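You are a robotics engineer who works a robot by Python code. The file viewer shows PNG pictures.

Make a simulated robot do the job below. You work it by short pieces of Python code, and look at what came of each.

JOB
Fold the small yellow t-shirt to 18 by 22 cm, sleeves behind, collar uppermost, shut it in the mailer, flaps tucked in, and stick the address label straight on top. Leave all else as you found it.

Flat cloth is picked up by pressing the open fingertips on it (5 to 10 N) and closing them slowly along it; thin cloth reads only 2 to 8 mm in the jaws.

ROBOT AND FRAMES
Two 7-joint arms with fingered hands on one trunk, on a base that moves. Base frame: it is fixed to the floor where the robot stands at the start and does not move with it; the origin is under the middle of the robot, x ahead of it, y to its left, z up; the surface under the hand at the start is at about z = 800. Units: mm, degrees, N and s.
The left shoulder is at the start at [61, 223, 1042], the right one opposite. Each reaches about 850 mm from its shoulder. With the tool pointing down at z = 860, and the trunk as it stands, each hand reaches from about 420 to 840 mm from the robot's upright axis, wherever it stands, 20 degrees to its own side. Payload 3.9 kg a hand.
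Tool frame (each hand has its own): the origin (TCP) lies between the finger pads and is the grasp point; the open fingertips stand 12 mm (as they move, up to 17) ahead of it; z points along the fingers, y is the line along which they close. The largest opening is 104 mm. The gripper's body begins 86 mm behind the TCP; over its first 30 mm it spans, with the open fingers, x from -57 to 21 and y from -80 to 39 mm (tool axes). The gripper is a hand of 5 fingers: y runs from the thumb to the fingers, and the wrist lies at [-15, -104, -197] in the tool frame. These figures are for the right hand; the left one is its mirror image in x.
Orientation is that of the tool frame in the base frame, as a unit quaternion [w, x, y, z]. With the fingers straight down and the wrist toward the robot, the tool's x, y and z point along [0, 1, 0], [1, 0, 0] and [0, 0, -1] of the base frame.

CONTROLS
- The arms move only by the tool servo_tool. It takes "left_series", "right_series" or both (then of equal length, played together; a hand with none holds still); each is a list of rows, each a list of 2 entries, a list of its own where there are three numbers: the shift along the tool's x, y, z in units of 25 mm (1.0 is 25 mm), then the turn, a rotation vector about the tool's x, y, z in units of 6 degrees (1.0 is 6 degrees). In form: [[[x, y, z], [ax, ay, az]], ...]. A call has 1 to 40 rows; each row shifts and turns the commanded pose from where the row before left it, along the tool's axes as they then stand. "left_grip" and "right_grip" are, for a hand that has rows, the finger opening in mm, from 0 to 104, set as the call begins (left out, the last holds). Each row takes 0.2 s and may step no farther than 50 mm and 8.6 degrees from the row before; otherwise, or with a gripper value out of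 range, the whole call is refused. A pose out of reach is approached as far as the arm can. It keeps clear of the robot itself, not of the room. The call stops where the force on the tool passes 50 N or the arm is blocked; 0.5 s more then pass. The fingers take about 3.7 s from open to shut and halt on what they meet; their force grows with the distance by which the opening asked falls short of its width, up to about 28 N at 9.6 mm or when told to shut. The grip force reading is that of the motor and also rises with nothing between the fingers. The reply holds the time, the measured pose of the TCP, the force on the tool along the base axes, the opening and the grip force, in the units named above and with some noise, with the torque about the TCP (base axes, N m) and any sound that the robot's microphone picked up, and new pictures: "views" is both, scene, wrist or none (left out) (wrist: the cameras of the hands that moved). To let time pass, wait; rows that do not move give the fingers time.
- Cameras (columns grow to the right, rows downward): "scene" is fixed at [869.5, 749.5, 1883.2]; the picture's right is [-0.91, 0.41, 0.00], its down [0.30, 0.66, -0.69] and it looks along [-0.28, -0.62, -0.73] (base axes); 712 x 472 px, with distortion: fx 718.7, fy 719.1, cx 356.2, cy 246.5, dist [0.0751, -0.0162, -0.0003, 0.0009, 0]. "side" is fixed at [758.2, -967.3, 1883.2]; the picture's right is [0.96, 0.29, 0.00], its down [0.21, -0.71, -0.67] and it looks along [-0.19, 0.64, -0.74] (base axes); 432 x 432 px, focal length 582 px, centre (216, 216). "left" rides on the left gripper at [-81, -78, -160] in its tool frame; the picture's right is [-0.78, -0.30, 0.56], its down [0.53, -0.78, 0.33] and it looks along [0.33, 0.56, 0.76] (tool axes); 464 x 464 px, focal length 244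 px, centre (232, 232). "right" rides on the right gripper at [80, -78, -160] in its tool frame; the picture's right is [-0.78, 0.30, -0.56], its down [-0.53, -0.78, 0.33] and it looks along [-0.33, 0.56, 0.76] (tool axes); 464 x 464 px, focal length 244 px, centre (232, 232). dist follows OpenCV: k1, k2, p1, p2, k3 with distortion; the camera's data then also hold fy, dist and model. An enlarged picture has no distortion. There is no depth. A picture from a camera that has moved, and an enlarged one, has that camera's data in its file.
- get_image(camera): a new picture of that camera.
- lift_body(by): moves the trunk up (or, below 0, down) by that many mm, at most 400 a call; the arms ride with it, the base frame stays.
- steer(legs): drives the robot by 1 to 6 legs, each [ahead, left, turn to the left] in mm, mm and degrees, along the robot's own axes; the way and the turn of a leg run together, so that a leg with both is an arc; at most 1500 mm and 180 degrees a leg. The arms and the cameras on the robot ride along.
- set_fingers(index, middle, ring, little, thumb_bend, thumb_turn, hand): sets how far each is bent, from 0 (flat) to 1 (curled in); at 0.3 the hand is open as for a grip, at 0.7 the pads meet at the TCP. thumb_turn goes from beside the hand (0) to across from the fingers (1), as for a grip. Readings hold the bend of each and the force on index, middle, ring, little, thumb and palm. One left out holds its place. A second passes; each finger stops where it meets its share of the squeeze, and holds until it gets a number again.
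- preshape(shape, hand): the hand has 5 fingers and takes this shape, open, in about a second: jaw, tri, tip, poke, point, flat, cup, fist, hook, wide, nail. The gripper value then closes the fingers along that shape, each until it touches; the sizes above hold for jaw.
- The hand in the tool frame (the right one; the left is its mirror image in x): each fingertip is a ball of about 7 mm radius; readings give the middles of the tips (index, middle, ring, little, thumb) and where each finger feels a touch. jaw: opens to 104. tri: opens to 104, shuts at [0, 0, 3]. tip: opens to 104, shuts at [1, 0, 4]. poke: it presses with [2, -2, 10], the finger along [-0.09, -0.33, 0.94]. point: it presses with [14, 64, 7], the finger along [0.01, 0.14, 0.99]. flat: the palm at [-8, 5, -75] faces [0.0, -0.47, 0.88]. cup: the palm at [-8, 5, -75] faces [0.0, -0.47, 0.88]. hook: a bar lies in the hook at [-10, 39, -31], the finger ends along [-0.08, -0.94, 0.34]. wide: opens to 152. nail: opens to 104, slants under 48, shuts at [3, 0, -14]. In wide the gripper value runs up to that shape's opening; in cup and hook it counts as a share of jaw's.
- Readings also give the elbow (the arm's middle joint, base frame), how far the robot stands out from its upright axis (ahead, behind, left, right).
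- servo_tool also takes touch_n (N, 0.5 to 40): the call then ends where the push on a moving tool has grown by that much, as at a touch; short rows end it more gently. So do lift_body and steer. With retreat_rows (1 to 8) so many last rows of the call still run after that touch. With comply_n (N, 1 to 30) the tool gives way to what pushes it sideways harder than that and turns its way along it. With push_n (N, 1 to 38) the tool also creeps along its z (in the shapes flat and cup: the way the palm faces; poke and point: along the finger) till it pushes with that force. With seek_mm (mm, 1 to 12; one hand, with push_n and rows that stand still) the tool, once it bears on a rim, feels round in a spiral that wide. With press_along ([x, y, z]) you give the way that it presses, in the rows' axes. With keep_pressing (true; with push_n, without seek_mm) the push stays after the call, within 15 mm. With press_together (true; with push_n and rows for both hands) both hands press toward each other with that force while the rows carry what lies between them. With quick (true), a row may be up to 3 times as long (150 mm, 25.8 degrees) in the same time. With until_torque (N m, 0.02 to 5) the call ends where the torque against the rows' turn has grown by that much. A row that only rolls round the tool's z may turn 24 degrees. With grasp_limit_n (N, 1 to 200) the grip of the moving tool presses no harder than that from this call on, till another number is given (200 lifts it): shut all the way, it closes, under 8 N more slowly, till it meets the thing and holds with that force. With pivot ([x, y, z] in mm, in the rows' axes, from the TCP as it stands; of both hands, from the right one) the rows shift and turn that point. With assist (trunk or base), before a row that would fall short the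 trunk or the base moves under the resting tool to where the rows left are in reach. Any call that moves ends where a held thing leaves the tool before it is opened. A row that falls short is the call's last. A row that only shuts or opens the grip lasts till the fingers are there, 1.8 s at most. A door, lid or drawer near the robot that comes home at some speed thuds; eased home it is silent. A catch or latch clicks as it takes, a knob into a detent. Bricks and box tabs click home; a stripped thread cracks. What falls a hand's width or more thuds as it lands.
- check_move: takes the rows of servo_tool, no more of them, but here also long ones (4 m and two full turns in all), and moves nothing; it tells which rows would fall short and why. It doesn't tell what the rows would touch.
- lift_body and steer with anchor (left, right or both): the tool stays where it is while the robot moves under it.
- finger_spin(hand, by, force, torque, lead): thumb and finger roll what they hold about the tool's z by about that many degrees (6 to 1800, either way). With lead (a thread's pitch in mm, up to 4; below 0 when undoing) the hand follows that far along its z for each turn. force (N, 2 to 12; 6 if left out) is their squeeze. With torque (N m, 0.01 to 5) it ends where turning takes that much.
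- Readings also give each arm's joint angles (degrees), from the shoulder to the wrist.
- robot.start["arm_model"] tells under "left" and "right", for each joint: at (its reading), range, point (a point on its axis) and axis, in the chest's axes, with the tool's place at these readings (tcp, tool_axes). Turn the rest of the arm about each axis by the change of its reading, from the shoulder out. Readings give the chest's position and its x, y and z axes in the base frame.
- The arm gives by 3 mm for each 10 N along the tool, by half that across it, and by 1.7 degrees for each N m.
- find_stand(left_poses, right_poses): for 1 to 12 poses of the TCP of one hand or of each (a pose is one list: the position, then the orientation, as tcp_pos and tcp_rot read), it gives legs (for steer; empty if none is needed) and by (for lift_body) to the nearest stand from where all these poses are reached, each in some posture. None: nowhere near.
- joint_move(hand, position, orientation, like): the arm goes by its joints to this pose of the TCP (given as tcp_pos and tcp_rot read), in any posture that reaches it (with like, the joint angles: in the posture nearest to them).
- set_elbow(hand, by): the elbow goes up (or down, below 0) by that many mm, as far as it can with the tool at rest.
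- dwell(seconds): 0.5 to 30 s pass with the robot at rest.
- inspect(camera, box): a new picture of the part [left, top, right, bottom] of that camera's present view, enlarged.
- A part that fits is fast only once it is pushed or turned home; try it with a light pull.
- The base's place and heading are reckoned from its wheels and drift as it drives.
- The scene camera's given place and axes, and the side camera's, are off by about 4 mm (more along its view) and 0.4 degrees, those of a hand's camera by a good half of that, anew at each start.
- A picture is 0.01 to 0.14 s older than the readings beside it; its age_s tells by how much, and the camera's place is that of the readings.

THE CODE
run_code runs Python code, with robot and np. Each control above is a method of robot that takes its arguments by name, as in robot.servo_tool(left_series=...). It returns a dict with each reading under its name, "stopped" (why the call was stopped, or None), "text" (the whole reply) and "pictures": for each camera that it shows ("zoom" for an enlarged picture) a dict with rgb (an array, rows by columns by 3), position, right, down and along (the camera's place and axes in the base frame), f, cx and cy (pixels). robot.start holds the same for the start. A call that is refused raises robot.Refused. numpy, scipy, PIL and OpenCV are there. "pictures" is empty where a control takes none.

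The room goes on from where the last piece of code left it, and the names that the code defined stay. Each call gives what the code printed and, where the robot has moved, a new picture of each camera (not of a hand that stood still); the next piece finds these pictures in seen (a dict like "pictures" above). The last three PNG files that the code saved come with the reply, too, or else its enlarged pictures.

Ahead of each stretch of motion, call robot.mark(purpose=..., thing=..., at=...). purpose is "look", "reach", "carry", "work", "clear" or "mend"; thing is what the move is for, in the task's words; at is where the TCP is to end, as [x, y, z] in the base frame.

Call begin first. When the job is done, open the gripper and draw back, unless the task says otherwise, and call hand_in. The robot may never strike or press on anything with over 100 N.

Request:
begin()

```text
The code runs in /workdir/runs/start0.
time_s: 0.0
left_tcp_pos: [500.1, -63.5, 1026.1]
left_tcp_rot: [-0.001, 0.707, 0.707, -0.001]
left_contact_force: [0.0, 0.0, 0.0]
left_torque: [0.0, 0.0, 0.0]
left_width: 103.7
left_gripper_force: 0.1
left_shape: jaw
left_bend: [0.3, 0.3, 0.3, 0.3, 0.3, 0.97]
left_finger forces: [0.0, 0.0, 0.0, 0.1, 0.0, 0.1]
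left_fingertips: [[-6.1, 57.6, 2.8], [11.1, 59.2, 4.9], [28.5, 60.3, -0.1], [42.5, 57.3, -18.3], [0.2, -58.5, 2.5]]
left_joint angles: [121.7, 8.0, -81.4, 92.1, 74.8, -96.7, 82.1]
left_elbow: [365.0, 249.0, 1164.0]
right_tcp_pos: [333.8, -366.9, 1090.4]
right_tcp_rot: [-0.001, 0.708, 0.706, -0.001]
right_contact_force: [0.0, 0.0, 0.0]
right_torque: [0.0, 0.0, 0.0]
right_width: 103.7
right_gripper_force: 0.0
right_shape: jaw
right_bend: [0.3, 0.3, 0.3, 0.3, 0.3, 0.97]
right_finger forces: [0.0, 0.0, 0.0, 0.0, 0.1, 0.1]
right_fingertips: [[6.1, 58.0, 2.5], [-10.9, 59.4, 3.9], [-27.8, 58.8, -0.8], [-43.6, 57.1, -19.4], [1.0, -58.7, 2.5]]
right_joint angles: [48.2, 124.8, -2.8, 122.7, 119.7, -71.1, 26.5]
right_elbow: [-38.0, -492.0, 1201.0]
trunk travel left (down, up): [-167.0, 224.0]
robot x, y, heading: [3.1, -3.9, -0.0]
stands out: [580.0, 430.0, 300.0, 570.0]
chest position: [22.6, -2.0, 1048.4]
chest axes: [[0.9838, 0.0004, -0.1792], [0.0, 1.0, 0.0019], [0.1792, -0.0019, 0.9838]]
at 0 s; pictures: scene, right, left, side
```

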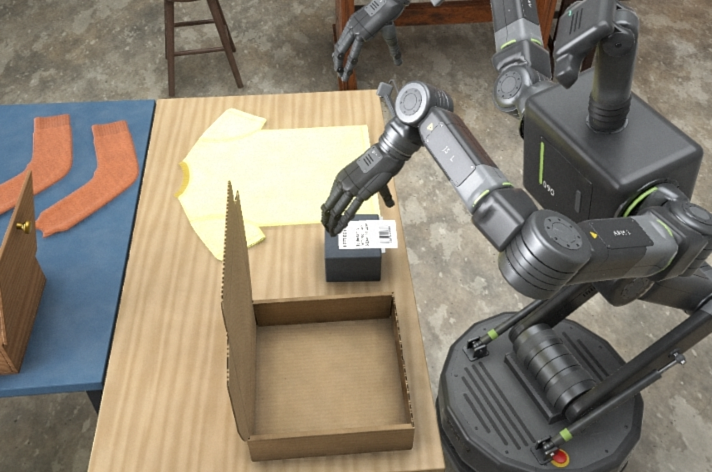

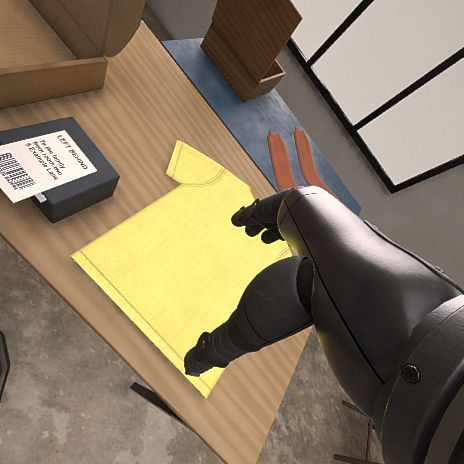

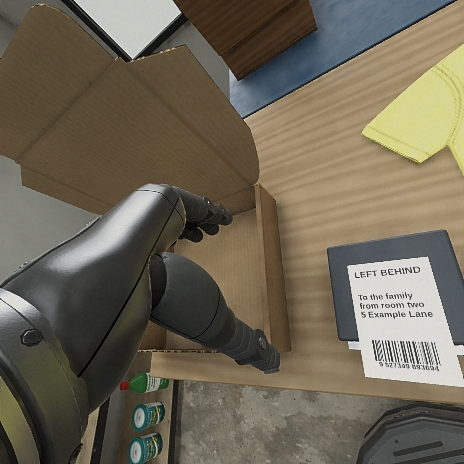

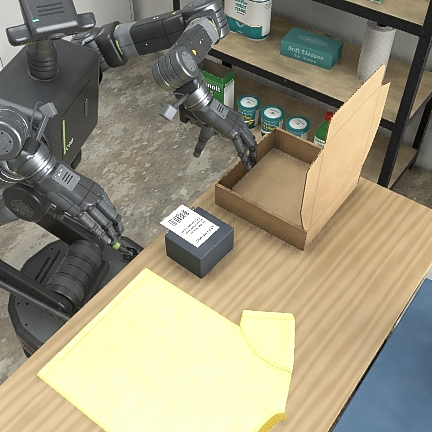

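```python
import numpy as np, json
from PIL import Image
print(robot.start.keys())
for k,v in robot.start['pictures'].items():
    print(k, {a:(b if a!='rgb' else b.shape) for a,b in v.items()})
print(json.dumps(robot.start['arm_model'], default=lambda o: o.tolist()))
r=robot.inspect(camera='scene', box=[160,80,420,290])
print(r['text'])
r=robot.inspect(camera='scene', box=[190,170,450,472])
r=robot.inspect(camera='side', box=[200,50,410,260])
```

```text
dict_keys(['stopped', 'text', 'time_s', 'left_tcp_pos', 'left_tcp_rot', 'left_contact_force', 'left_torque', 'left_width', 'left_gripper_force', 'left_shape', 'left_bend', 'left_finger forces', 'left_fingertips', 'left_joint angles', 'left_elbow', 'right_tcp_pos', 'right_tcp_rot', 'right_contact_force', 'right_torque', 'right_width', 'right_gripper_force', 'right_shape', 'right_bend', 'right_finger forces', 'right_fingertips', 'right_joint angles', 'right_elbow', 'trunk travel left (down, up)', 'robot x, y, heading', 'stands out', 'chest position', 'chest axes', 'pictures', 'arm_model'])
scene {'position': array([ 869.5,  749.5, 1883.2]), 'right': array([-0.9114,  0.4115,  0.    ]), 'down': array([ 0.2995,  0.6634, -0.6857]), 'along': array([-0.2821, -0.625 , -0.7279]), 'f': 718.7, 'cx': 356.2, 'cy': 246.5, 'fy': 719.1, 'dist': array([ 0.0751, -0.0162, -0.0003,  0.0009,  0.    ]), 'model': 'radial', 'age_s': 0.099, 'rgb': (472, 712, 3)}
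right {'position': array([ 257.7, -285.7, 1249.8]), 'right': array([ 0.2943, -0.7782,  0.5548]), 'down': array([-0.7799, -0.5311, -0.3312]), 'along': array([ 0.5523, -0.3352, -0.7632]), 'f': 243.9, 'cx': 232.0, 'cy': 232.0, 'age_s': 0.041, 'rgb': (464, 464, 3)}
left {'position': array([ 421.8, -144.4, 1186.3]), 'right': array([-0.2977, -0.7748, -0.5577]), 'down': array([-0.7758,  0.5368, -0.3316]), 'along': array([ 0.5564,  0.334 , -0.7609]), 'f': 243.9, 'cx': 232.0, 'cy': 232.0, 'age_s': 0.027, 'rgb': (464, 464, 3)}
side {'position': array([ 758.2, -967.3, 1883.2]), 'right': array([0.9585, 0.2852, 0.    ]), 'down': array([ 0.2123, -0.7135, -0.6677]), 'along': array([-0.1904,  0.6399, -0.7445]), 'f': 581.8, 'cx': 216.0, 'cy': 216.0, 'age_s': 0.091, 'rgb': (432, 432, 3)}
{"left": {"at": [121.68, 7.99, -81.41, 92.1, 74.76, -96.67, 82.11], "range": [[-66.0, 170.0], [-23.0, 147.0], [-147.0, 147.0], [2.0, 144.0], [-164.0, 164.0], [-115.0, 115.0], [-172.0, 172.0]], "point": [[39.1, 155.5, 0.2], [39.1, 225.0, 0.1], [121.9, 238.8, 51.2], [315.9, 251.2, 174.6], [333.4, 158.1, 202.8], [334.8, -44.1, 240.2], [375.2, -44.2, 202.9]], "axis": [[-0.0003, -1.0, 0.0019], [-0.5259, 0.0018, 0.8505], [-0.8423, -0.1396, -0.5206], [0.5376, -0.1497, -0.8298], [-0.007, 0.9833, -0.182], [-0.6722, -0.1394, -0.7271], [-0.7345, 0.0022, 0.6786]], "slides": [false, false, false, false, false, false, false], "tcp": [472.8, -59.6, 64.8], "tool_axes": [[0.0002, 1.0, -0.003], [0.984, 0.0003, 0.1782], [0.1782, -0.003, -0.984]]}, "right": {"at": [48.23, 124.84, -2.78, 122.73, 119.68, -71.07, 26.5], "range": [[-66.0, 170.0], [-23.0, 147.0], [-147.0, 147.0], [2.0, 144.0], [-164.0, 164.0], [-115.0, 115.0], [-172.0, 172.0]], "point": [[39.0, -151.6, 0.8], [39.0, -221.1, 0.9], [-2.9, -301.6, 38.4], [-86.9, -490.2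, 140.4], [-7.7, -463.5, 193.1], [159.8, -377.0, 275.1], [200.2, -377.2, 237.6]], "axis": [[-0.0003, -1.0, 0.0019], [-0.6656, -0.0012, -0.7464], [-0.4267, -0.8199, 0.3818], [-0.5794, 0.5719, 0.5807], [0.8149, 0.421, 0.3985], [0.3013, -0.8949, 0.3293], [0.7328, -0.0037, -0.6805]], "slides": [false, false, false, false, false, false, false], "tcp": [297.4, -362.8, 99.2], "tool_axes": [[0.0025, 1.0, -0.0026], [0.9844, -0.002, 0.1757], [0.1757, -0.003, -0.9844]]}}
2.27 times; it has an f, cx and cy of its own
at 0 s; pictures: 002_zoom.png, 003_zoom.png, 004_zoom.png
```

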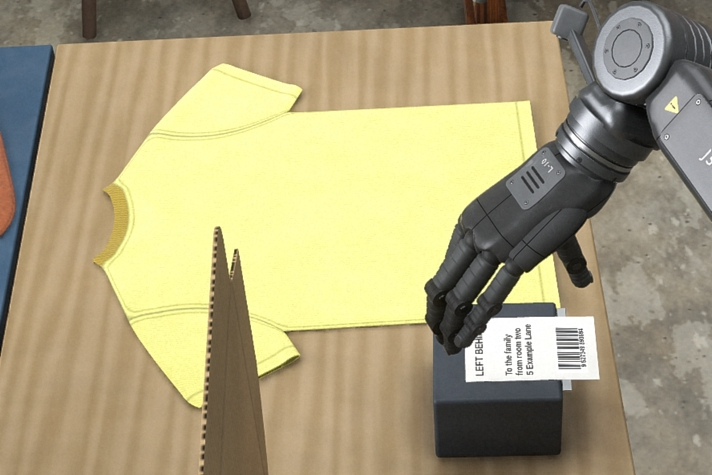

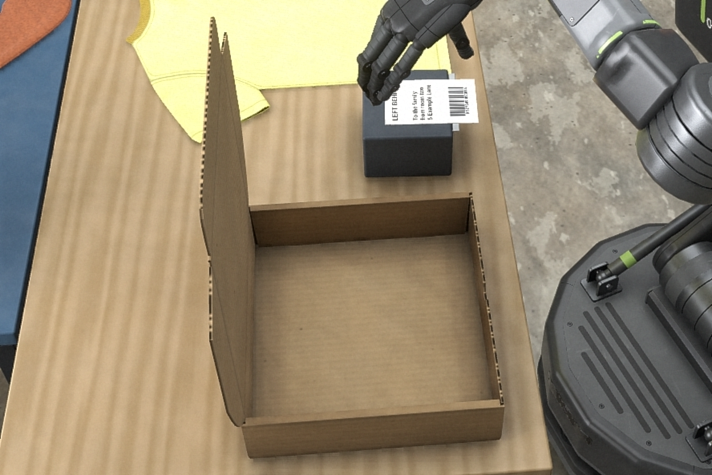

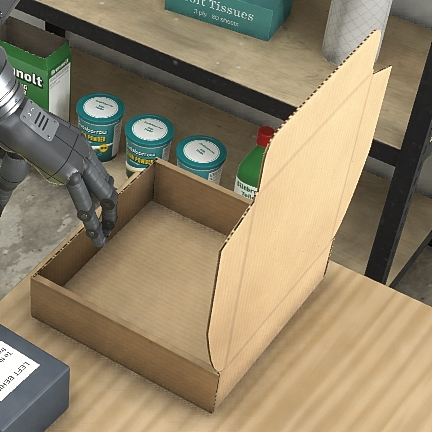

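```python
import cv2
def save(img,name,scale=1):
    im=Image.fromarray(np.asarray(img).astype(np.uint8))
    if scale!=1: im=im.resize((int(im.width*scale),int(im.height*scale)),Image.LANCZOS)
    im.save(name)
Z={}
def zoom(cam,box,name,scale=2):
    r=robot.inspect(camera=cam,box=box); p=r['pictures']['zoom']; Z[name]=p
    save(p['rgb'],name+'.png',scale); return p
zoom('left',[0,0,300,300],'l1')
zoom('side',[280,55,400,175],'s1')
zoom('side',[270,140,390,260],'s2')
```

```text
at 0 s; pictures: l1.png, s1.png, s2.png
```

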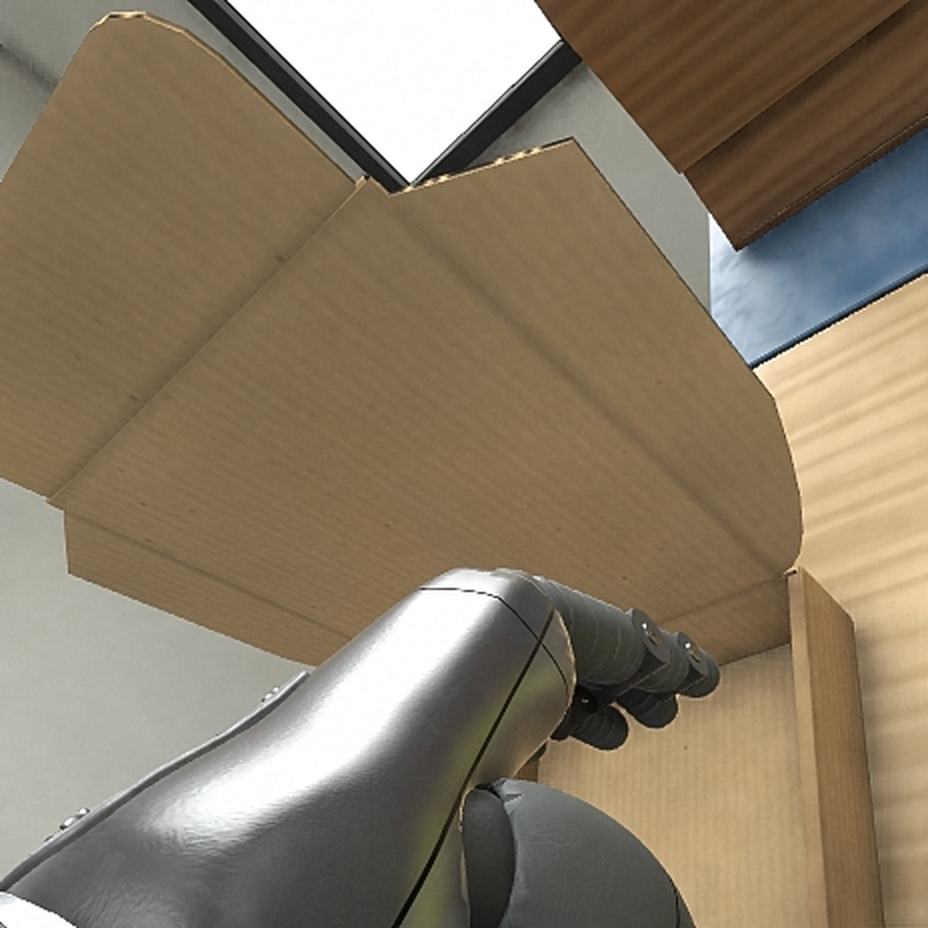

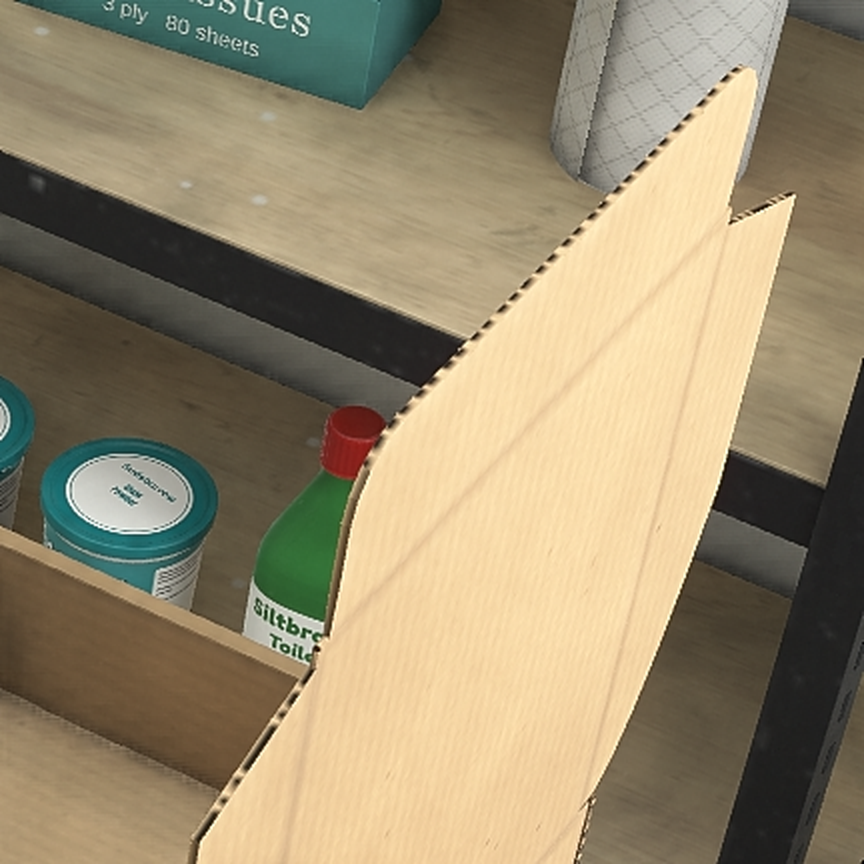

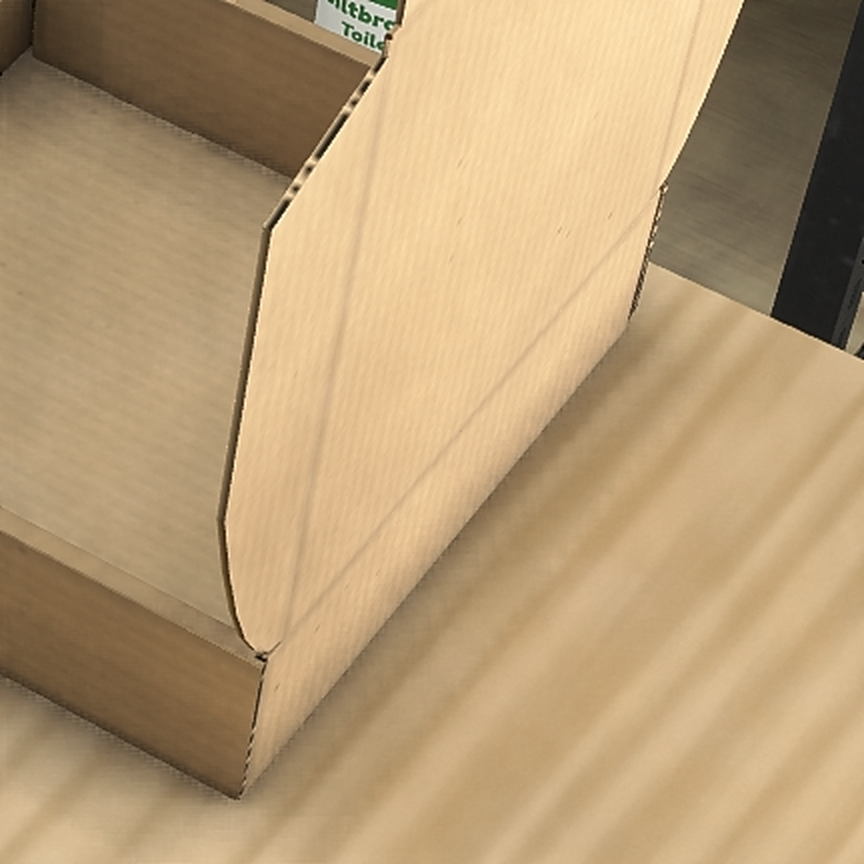

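```python
def ray(p,u,v):
    f=p['f']; fy=p.get('fy',f)
    if 'dist' in p and p['dist'] is not None and np.any(np.abs(p['dist'])>0):
        K=np.array([[f,0,p['cx']],[0,fy,p['cy']],[0,0,1]])
        x,y=cv2.undistortPoints(np.array([[[u,v]]],float),K,np.array(p['dist'],float))[0,0]
    else: x,y=(u-p['cx'])/f,(v-p['cy'])/fy
    d=np.array(p['along'])+x*np.array(p['right'])+y*np.array(p['down'])
    return np.array(p['position'],float), d/np.linalg.norm(d)
def onz(p,u,v,z):
    o,d=ray(p,u,v); return o+d*(z-o[2])/d[2]
def tri(*obs):
    A=np.zeros((3,3));b=np.zeros(3);R=[]
    for p,u,v in obs:
        o,d=ray(p,u,v);M=np.eye(3)-np.outer(d,d);A+=M;b+=M@o;R.append((o,M))
    X=np.linalg.solve(A,b)
    return X,[round(float(np.linalg.norm(M@(X-o))),1) for o,M in R]
def proj(p,X):
    X=np.atleast_2d(np.array(X,float))-np.array(p['position'])
    z=X@np.array(p['along']); x=X@np.array(p['right'])/z; y=X@np.array(p['down'])/z
    if 'dist' in p and p['dist'] is not None:
        k1,k2,p1,p2,k3=p['dist']; r2=x*x+y*y; s=1+k1*r2+k2*r2*r2+k3*r2**3
        x,y=x*s+2*p1*x*y+p2*(r2+2*x*x), y*s+p1*(r2+2*y*y)+2*p2*x*y
    return np.stack([p['cx']+p['f']*x,p['cy']+p.get('fy',p['f'])*y],1)
def ortho(p,x0,x1,y0,y1,z,res=1.0,grid=50):
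    # top view: picture up = +x, picture left = +y
    xs=np.arange(x1,x0,-res); ys=np.arange(y1,y0,-res)
    X,Y=np.meshgrid(xs,ys,indexing='ij')
    uv=proj(p,np.stack([X.ravel(),Y.ravel(),np.full(X.size,z)],1)).reshape(X.shape+(2,)).astype(np.float32)
    im=cv2.remap(np.ascontiguousarray(p['rgb']),uv[...,0]-0.5,uv[...,1]-0.5,cv2.INTER_CUBIC)
    if grid:
        ov=im.copy()
        for x in np.arange(np.ceil(x0/grid)*grid,x1,grid):
            r=int(round((x1-x)/res)); cv2.line(ov,(0,r),(im.shape[1],r),(0,0,255),1); cv2.putText(im,str(int(x)),(2,r-2),0,0.4,(255,0,0),1); cv2.putText(ov,str(int(x)),(2,r-2),0,0.4,(255,0,0),1)
        for y in np.arange(np.ceil(y0/grid)*grid,y1,grid):
            c=int(round((y1-y)/res)); cv2.line(ov,(c,0),(c,im.shape[0]),(0,0,255),1); cv2.putText(im,str(int(y)),(c+2,12),0,0.4,(255,0,0),1); cv2.putText(ov,str(int(y)),(c+2,12),0,0.4,(255,0,0),1)
        im=cv2.addWeighted(ov,0.35,im,0.65,0)
    return im
S0=robot.start['pictures']
np.set_printoptions(precision=1,suppress=True)
save(ortho(S0['scene'],250,1000,-750,450,800,1.2),'o1.png')
save(ortho(S0['side'],250,1000,-750,450,800,1.2),'o2.png')
save(ortho(S0['right'],250,1000,-750,450,800,1.2),'o3.png')
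```

```text
at 0 s; pictures: o1.png, o2.png, o3.png
```

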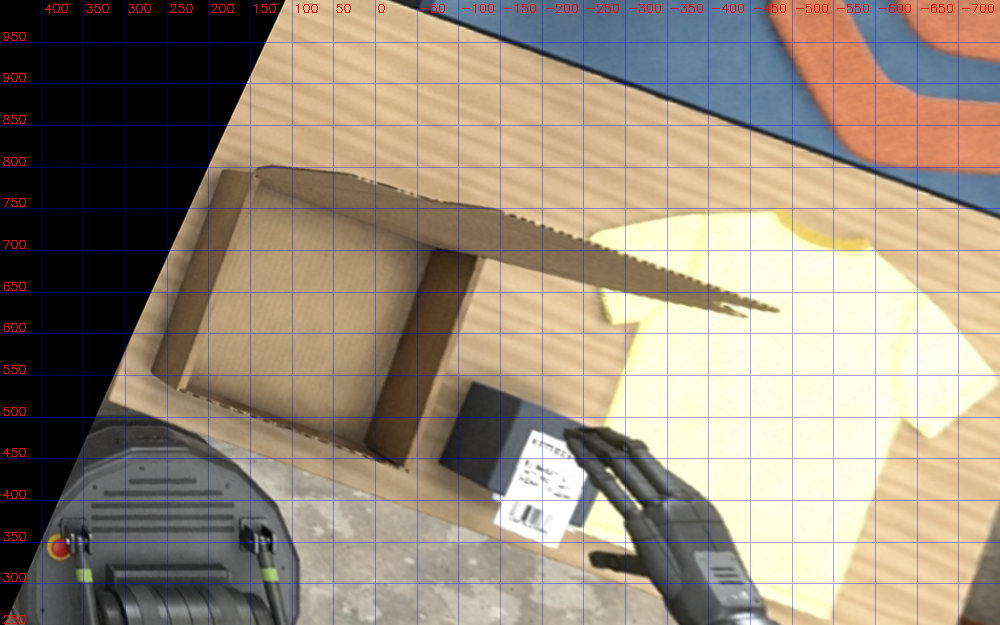

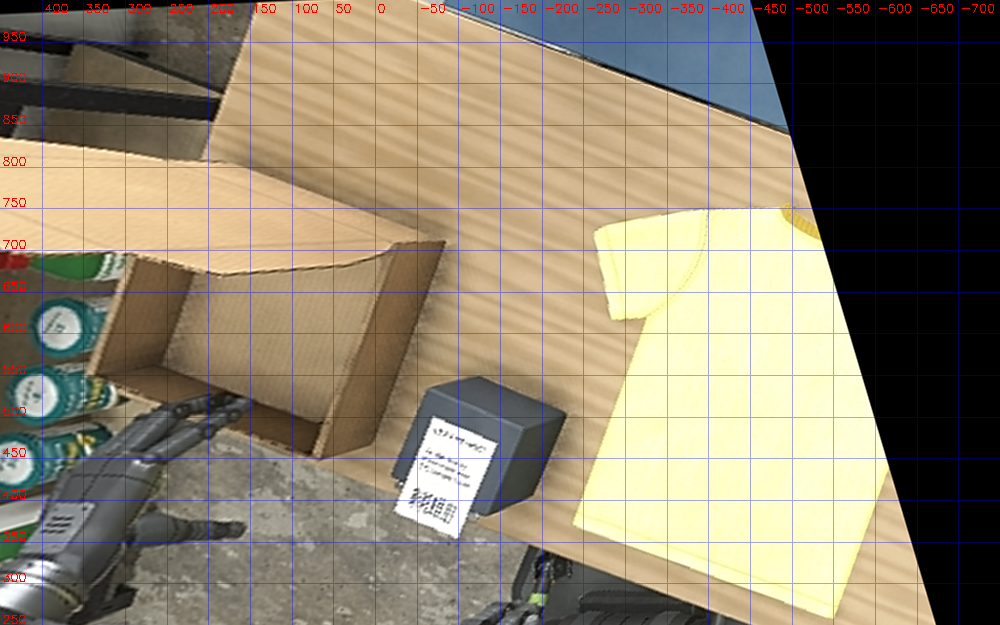

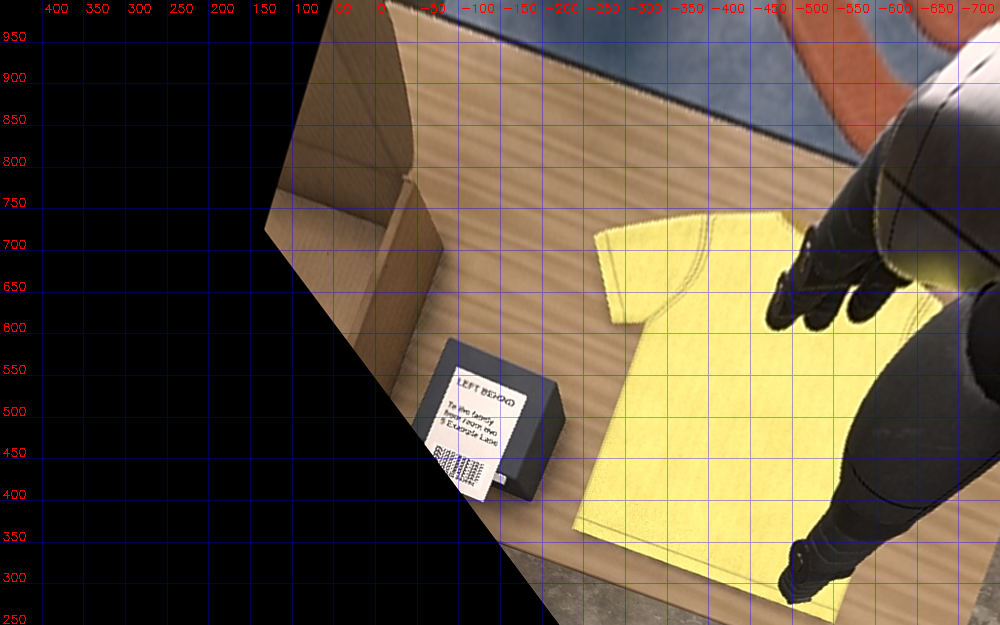

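```python
TH=np.radians(-20)
U=np.array([np.cos(TH),np.sin(TH),0]);V=np.array([-np.sin(TH),np.cos(TH),0]);W=np.array([0,0,1.])
RT=np.stack([U,V,W],1)
def B(a,b=None,z=None):
    if b is None: return np.asarray(a,float)@RT.T
    return RT@np.array([a,b,z],float)
def T(X): return np.asarray(X,float)@RT
def orthoT(p,a0,a1,b0,b1,z,res=1.0,grid=50,gamma=1.0):
    xs=np.arange(a1,a0,-res); ys=np.arange(b1,b0,-res)
    X,Y=np.meshgrid(xs,ys,indexing='ij')
    P=B(np.stack([X.ravel(),Y.ravel(),np.full(X.size,z)],1))
    uv=proj(p,P).reshape(X.shape+(2,)).astype(np.float32)
    im=cv2.remap(np.ascontiguousarray(p['rgb']),uv[...,0]-0.5,uv[...,1]-0.5,cv2.INTER_CUBIC)
    if gamma!=1: im=(255*(im/255.)**gamma).astype(np.uint8)
    if grid:
        ov=im.copy()
        for x in np.arange(np.ceil(a0/grid)*grid,a1,grid):
            r=int(round((a1-x)/res)); cv2.line(ov,(0,r),(im.shape[1],r),(0,0,255),1)
            for I in (im,ov): cv2.putText(I,str(int(x)),(2,r-2),0,0.4,(255,0,0),1)
        for y in np.arange(np.ceil(b0/grid)*grid,b1,grid):
            c=int(round((b1-y)/res)); cv2.line(ov,(c,0),(c,im.shape[0]),(0,0,255),1)
            for I in (im,ov): cv2.putText(I,str(int(y)),(c+2,12),0,0.4,(255,0,0),1)
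        im=cv2.addWeighted(ov,0.3,im,0.7,0)
    return im
pz=robot.inspect(camera='scene', box=[150,80,420,290])['pictures']['zoom']; Z['shirt0']=pz
save(orthoT(pz,350,950,-620,60,800,0.7,gamma=2),'o1.png')
save(orthoT(S0['side'],350,950,-620,60,800,0.7,gamma=2),'o2.png')
save(orthoT(S0['right'],350,950,-620,60,800,0.7),'o3.png')
```

```text
at 0 s; pictures: o1.png, o2.png, o3.png
```

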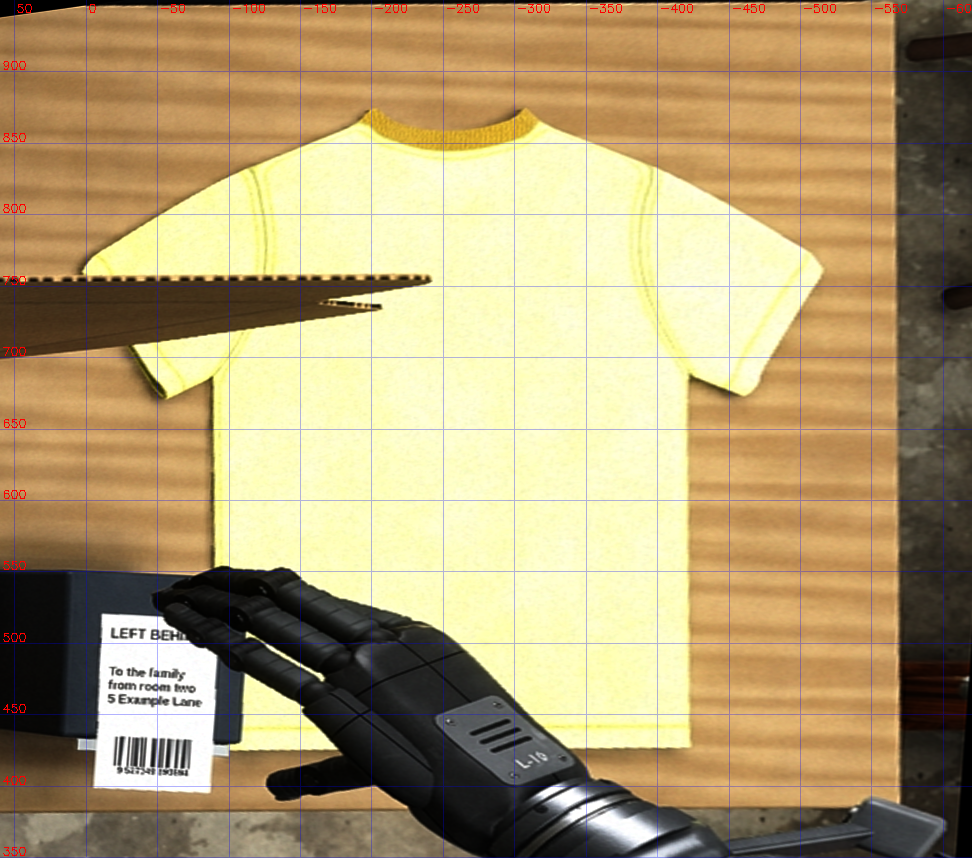

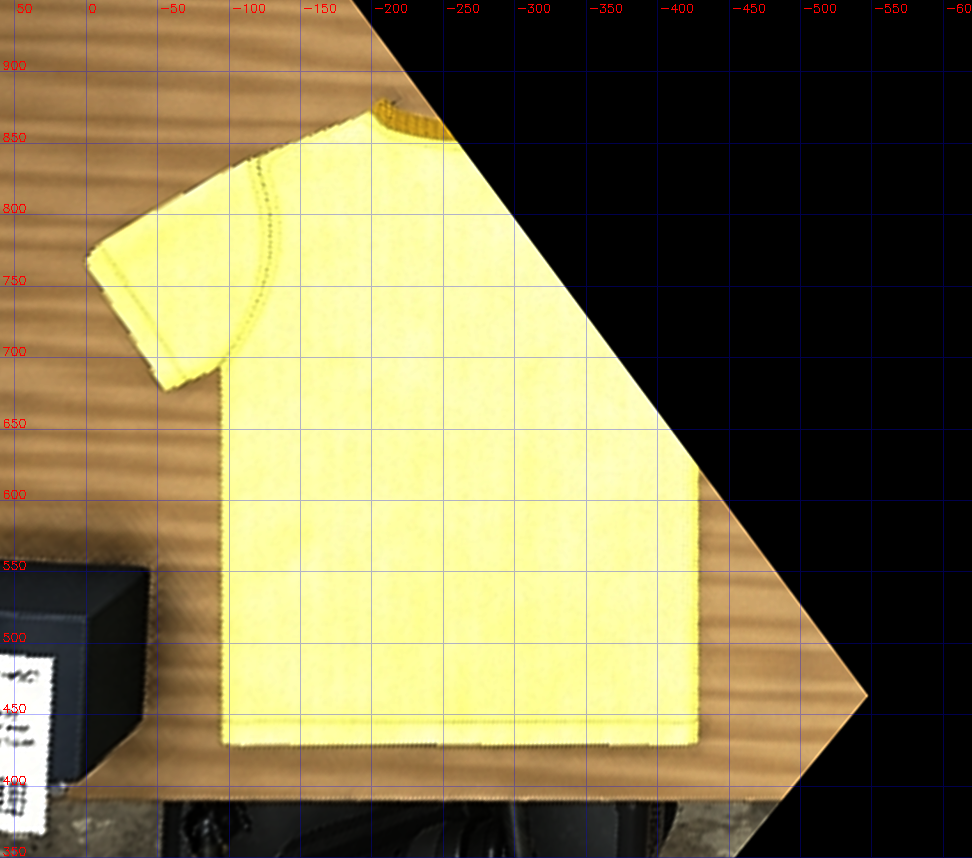

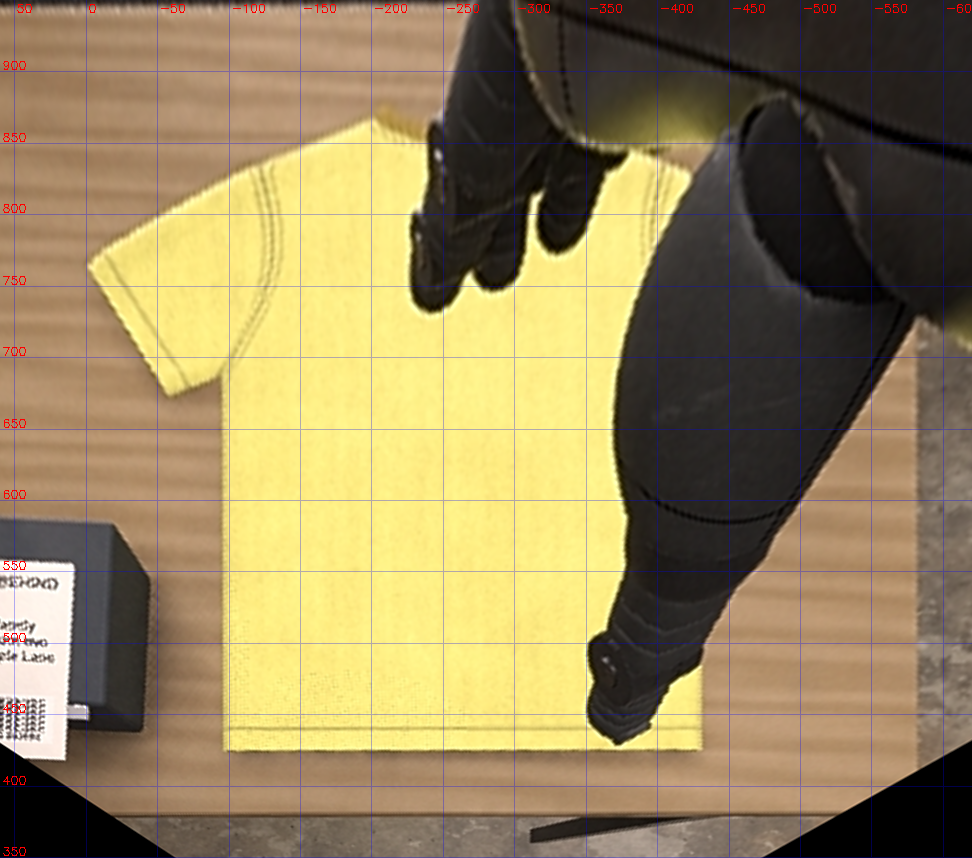

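```python
zoom('scene',[160,140,240,220],'c1',1.5)
zoom('left',[300,200,464,400],'l2',2)
zoom('right',[0,100,140,240],'r2',2)
```

```text
at 0 s; pictures: c1.png, l2.png, r2.png
```

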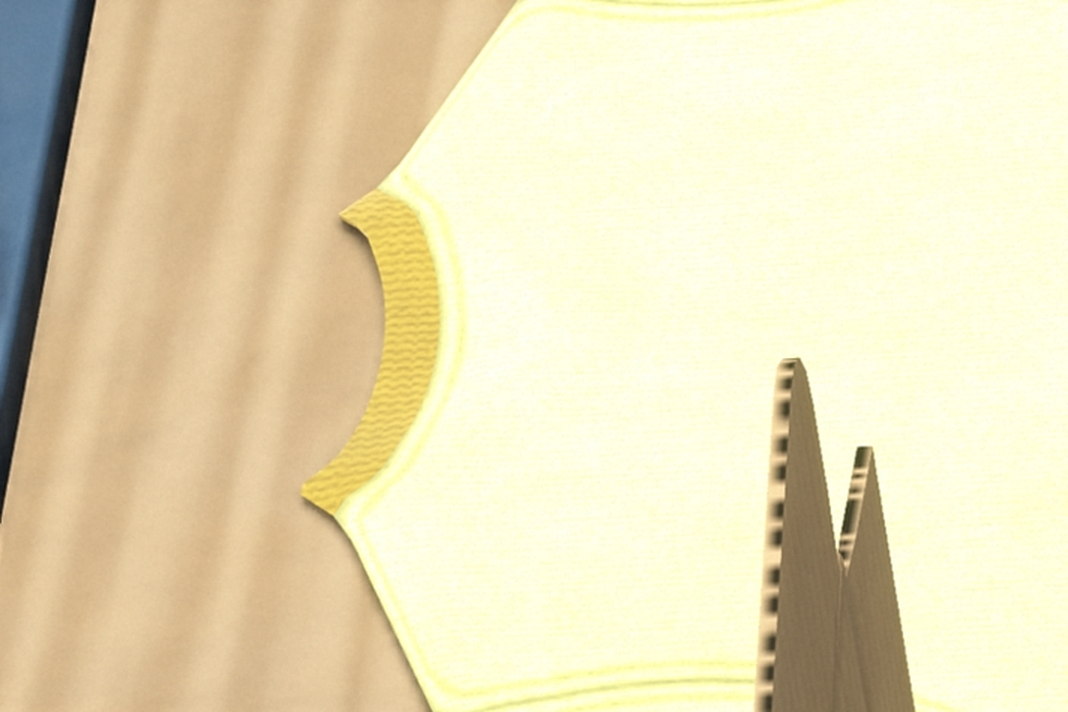

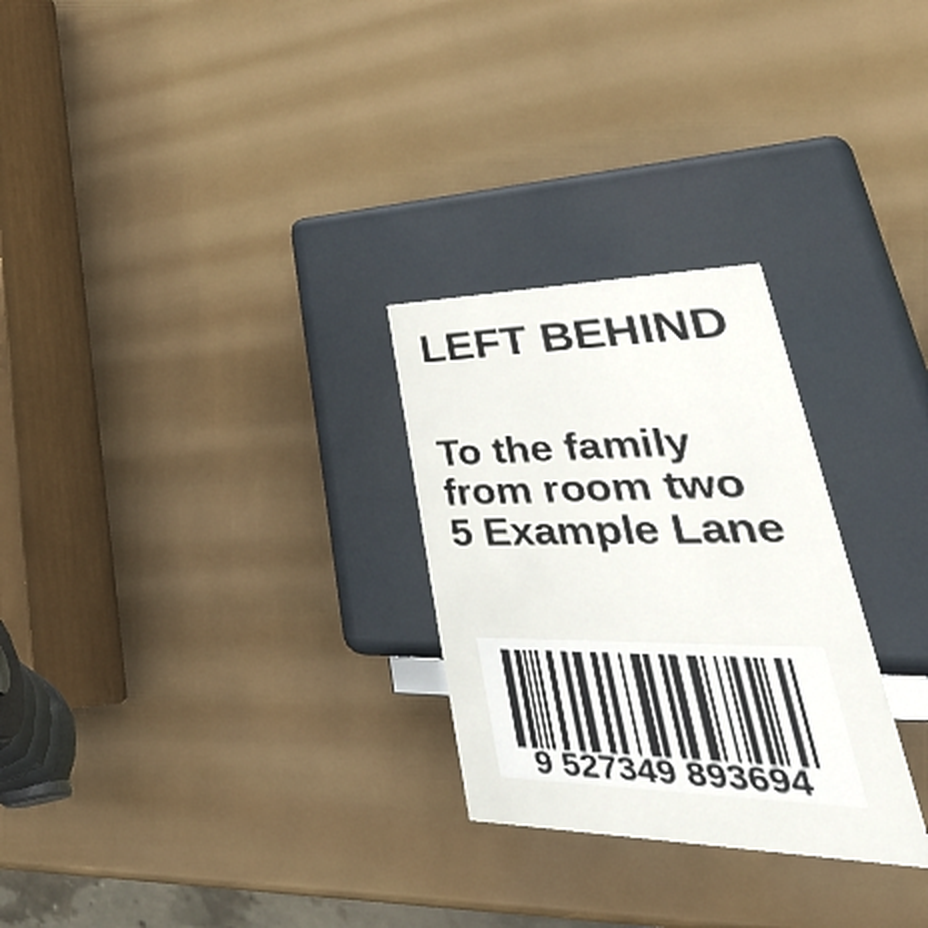

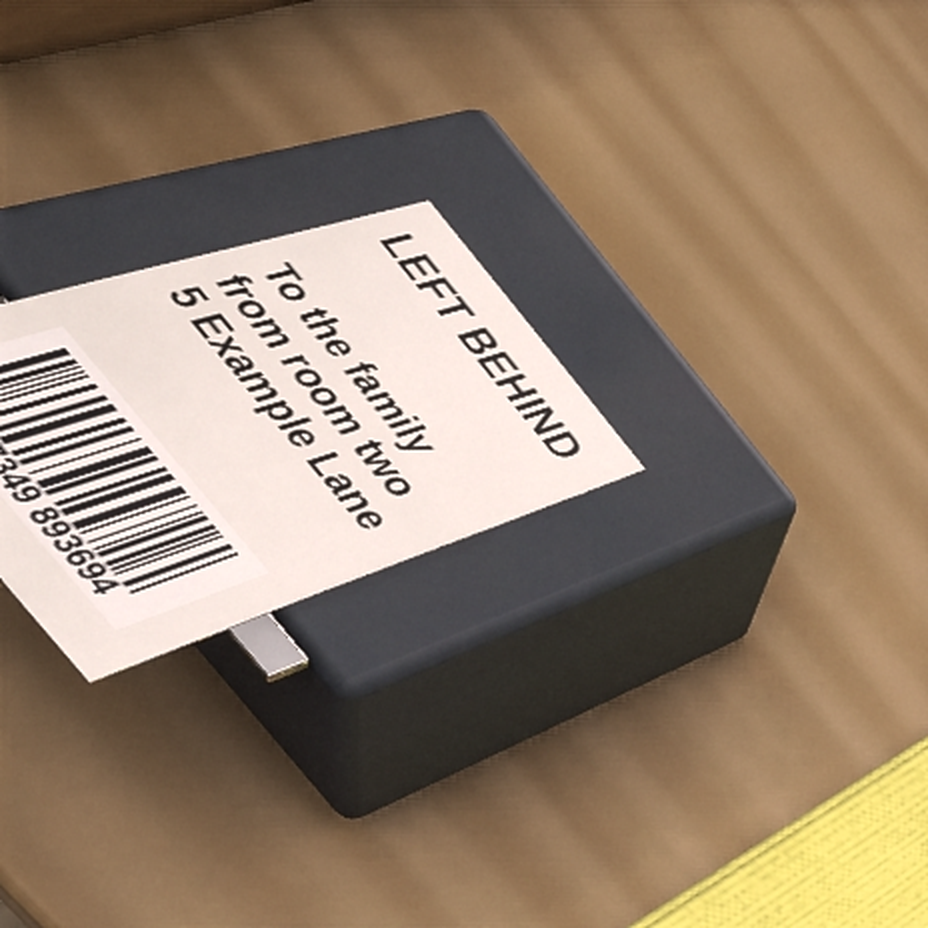

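```python
l2,r2=Z['l2'],Z['r2']
def t2(name,*obs):
    X,e=tri(*obs); print(name,'T',T(X),'err',e); return T(X)
t2('label far-left',(l2,388/2,305/2),(r2,431/2,201/2))
t2('label far-right',(l2,761/2,263/2),(r2,645/2,468/2))
t2('disp far-left top',(l2,294/2,222/2),(r2,482/2,110/2))
t2('disp far-right top',(l2,846/2,138/2),(r2,796/2,502/2))
zoom('scene',[310,195,420,290],'d1',1.5)
zoom('side',[150,190,250,290],'d2',2)
zoom('side',[200,110,340,260],'b2',2)
```

```text
label far-left T [523.6  50.7 877.5] err [1.6, 1.6]
label far-right T [519.3 -24.9 879.3] err [1.8, 1.8]
disp far-left top T [550.8  70.  874.9] err [1.9, 1.9]
disp far-right top T [543.6 -46.7 878.7] err [1.8, 1.8]
at 0 s; pictures: d1.png, d2.png, b2.png
```

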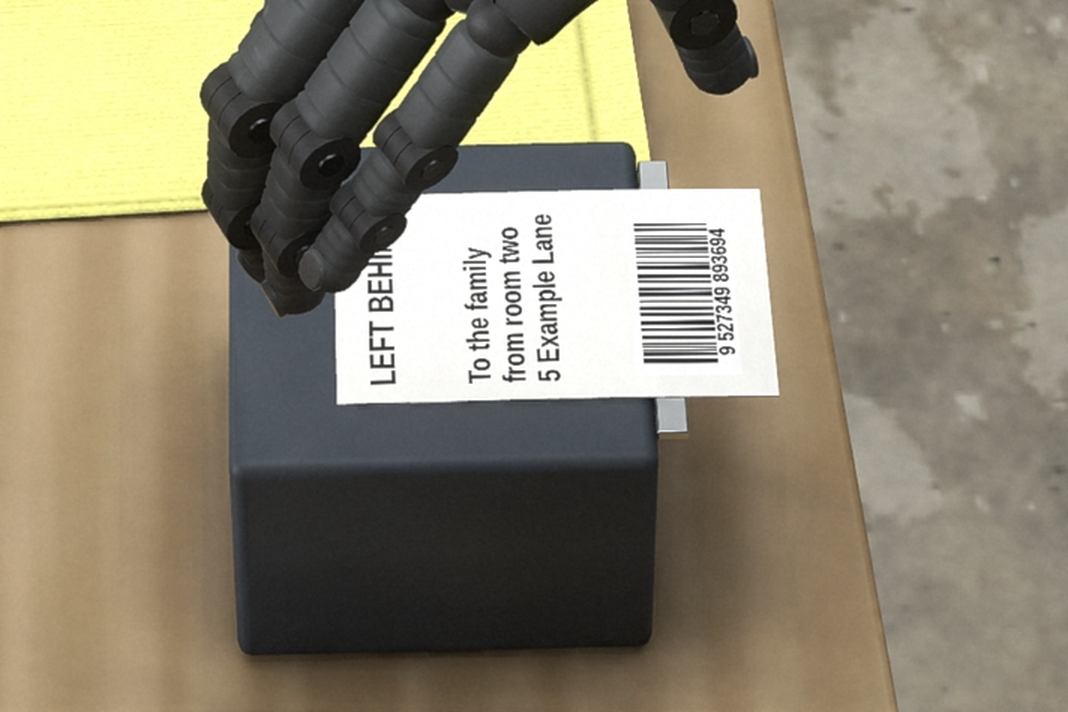

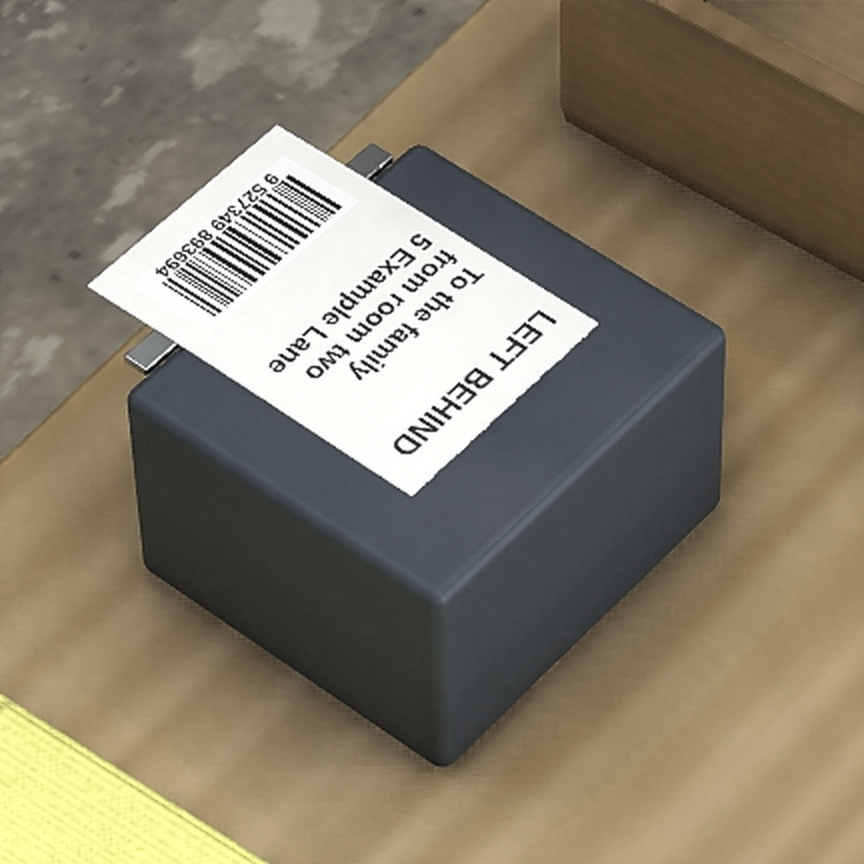

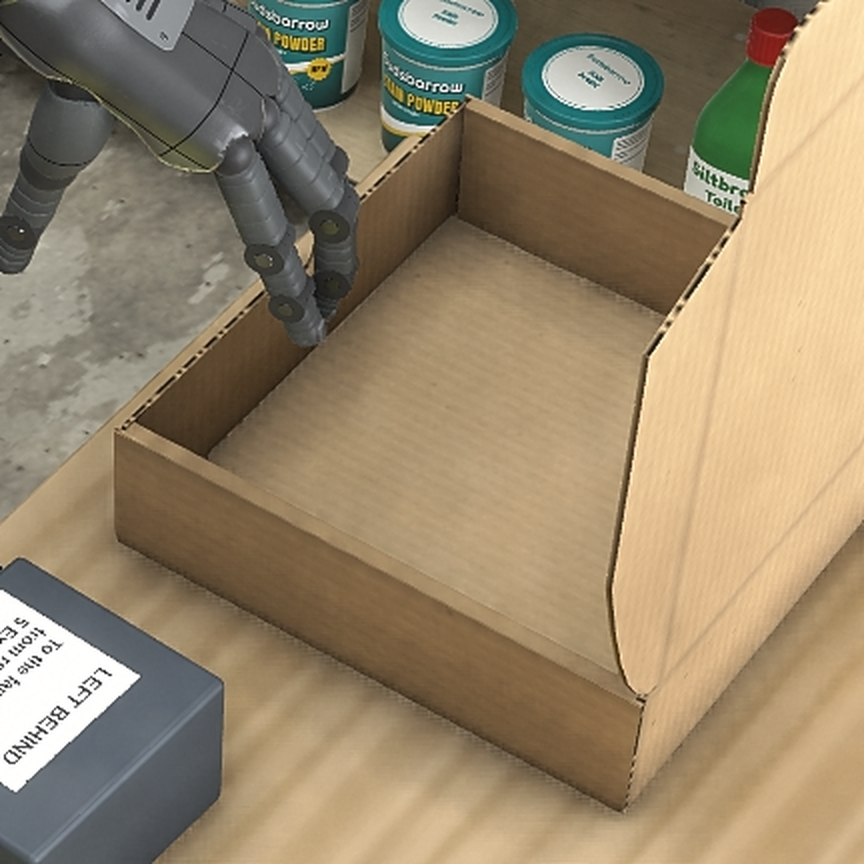

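```python
d1,d2,b2=Z['d1'],Z['d2'],Z['b2']
t2('label FL',(d1,337/1.5,404/1.5),(d2,598/2,323/2))
t2('label NL',(d1,779/1.5,395/1.5),(d2,277/2,125/2))
t2('label NR',(d1,760/1.5,189/1.5),(d2,88/2,286/2))
t2('bar NL',(d1,688/1.5,433/1.5),(d2,372/2,144/2))
t2('bar NR',(d1,666/1.5,161/1.5),(d2,125/2,356/2))
t2('disp FL bottom',(d1,241/1.5,653/1.5),(d2,720/2,505/2))
zoom('scene',[215,275,435,472],'b1',1.5)
zoom('scene',[170,170,310,330],'b3',1.5)
zoom('scene',[180,310,310,472],'b4',1.5)
```

```text
label FL T [526.   55.7 870.5] err [2.9, 2.9]
label NL T [412.2  61.2 870.5] err [2.8, 2.8]
label NR T [408.4 -14.7 870. ] err [2.6, 2.6]
bar NL T [437.   71.8 869.5] err [2.9, 2.9]
bar NR T [432.3 -27.5 869.8] err [2.5, 2.5]
disp FL bottom T [554.3  74.1 795.8] err [3.3, 3.3]
at 0 s; pictures: b1.png, b3.png, b4.png
```

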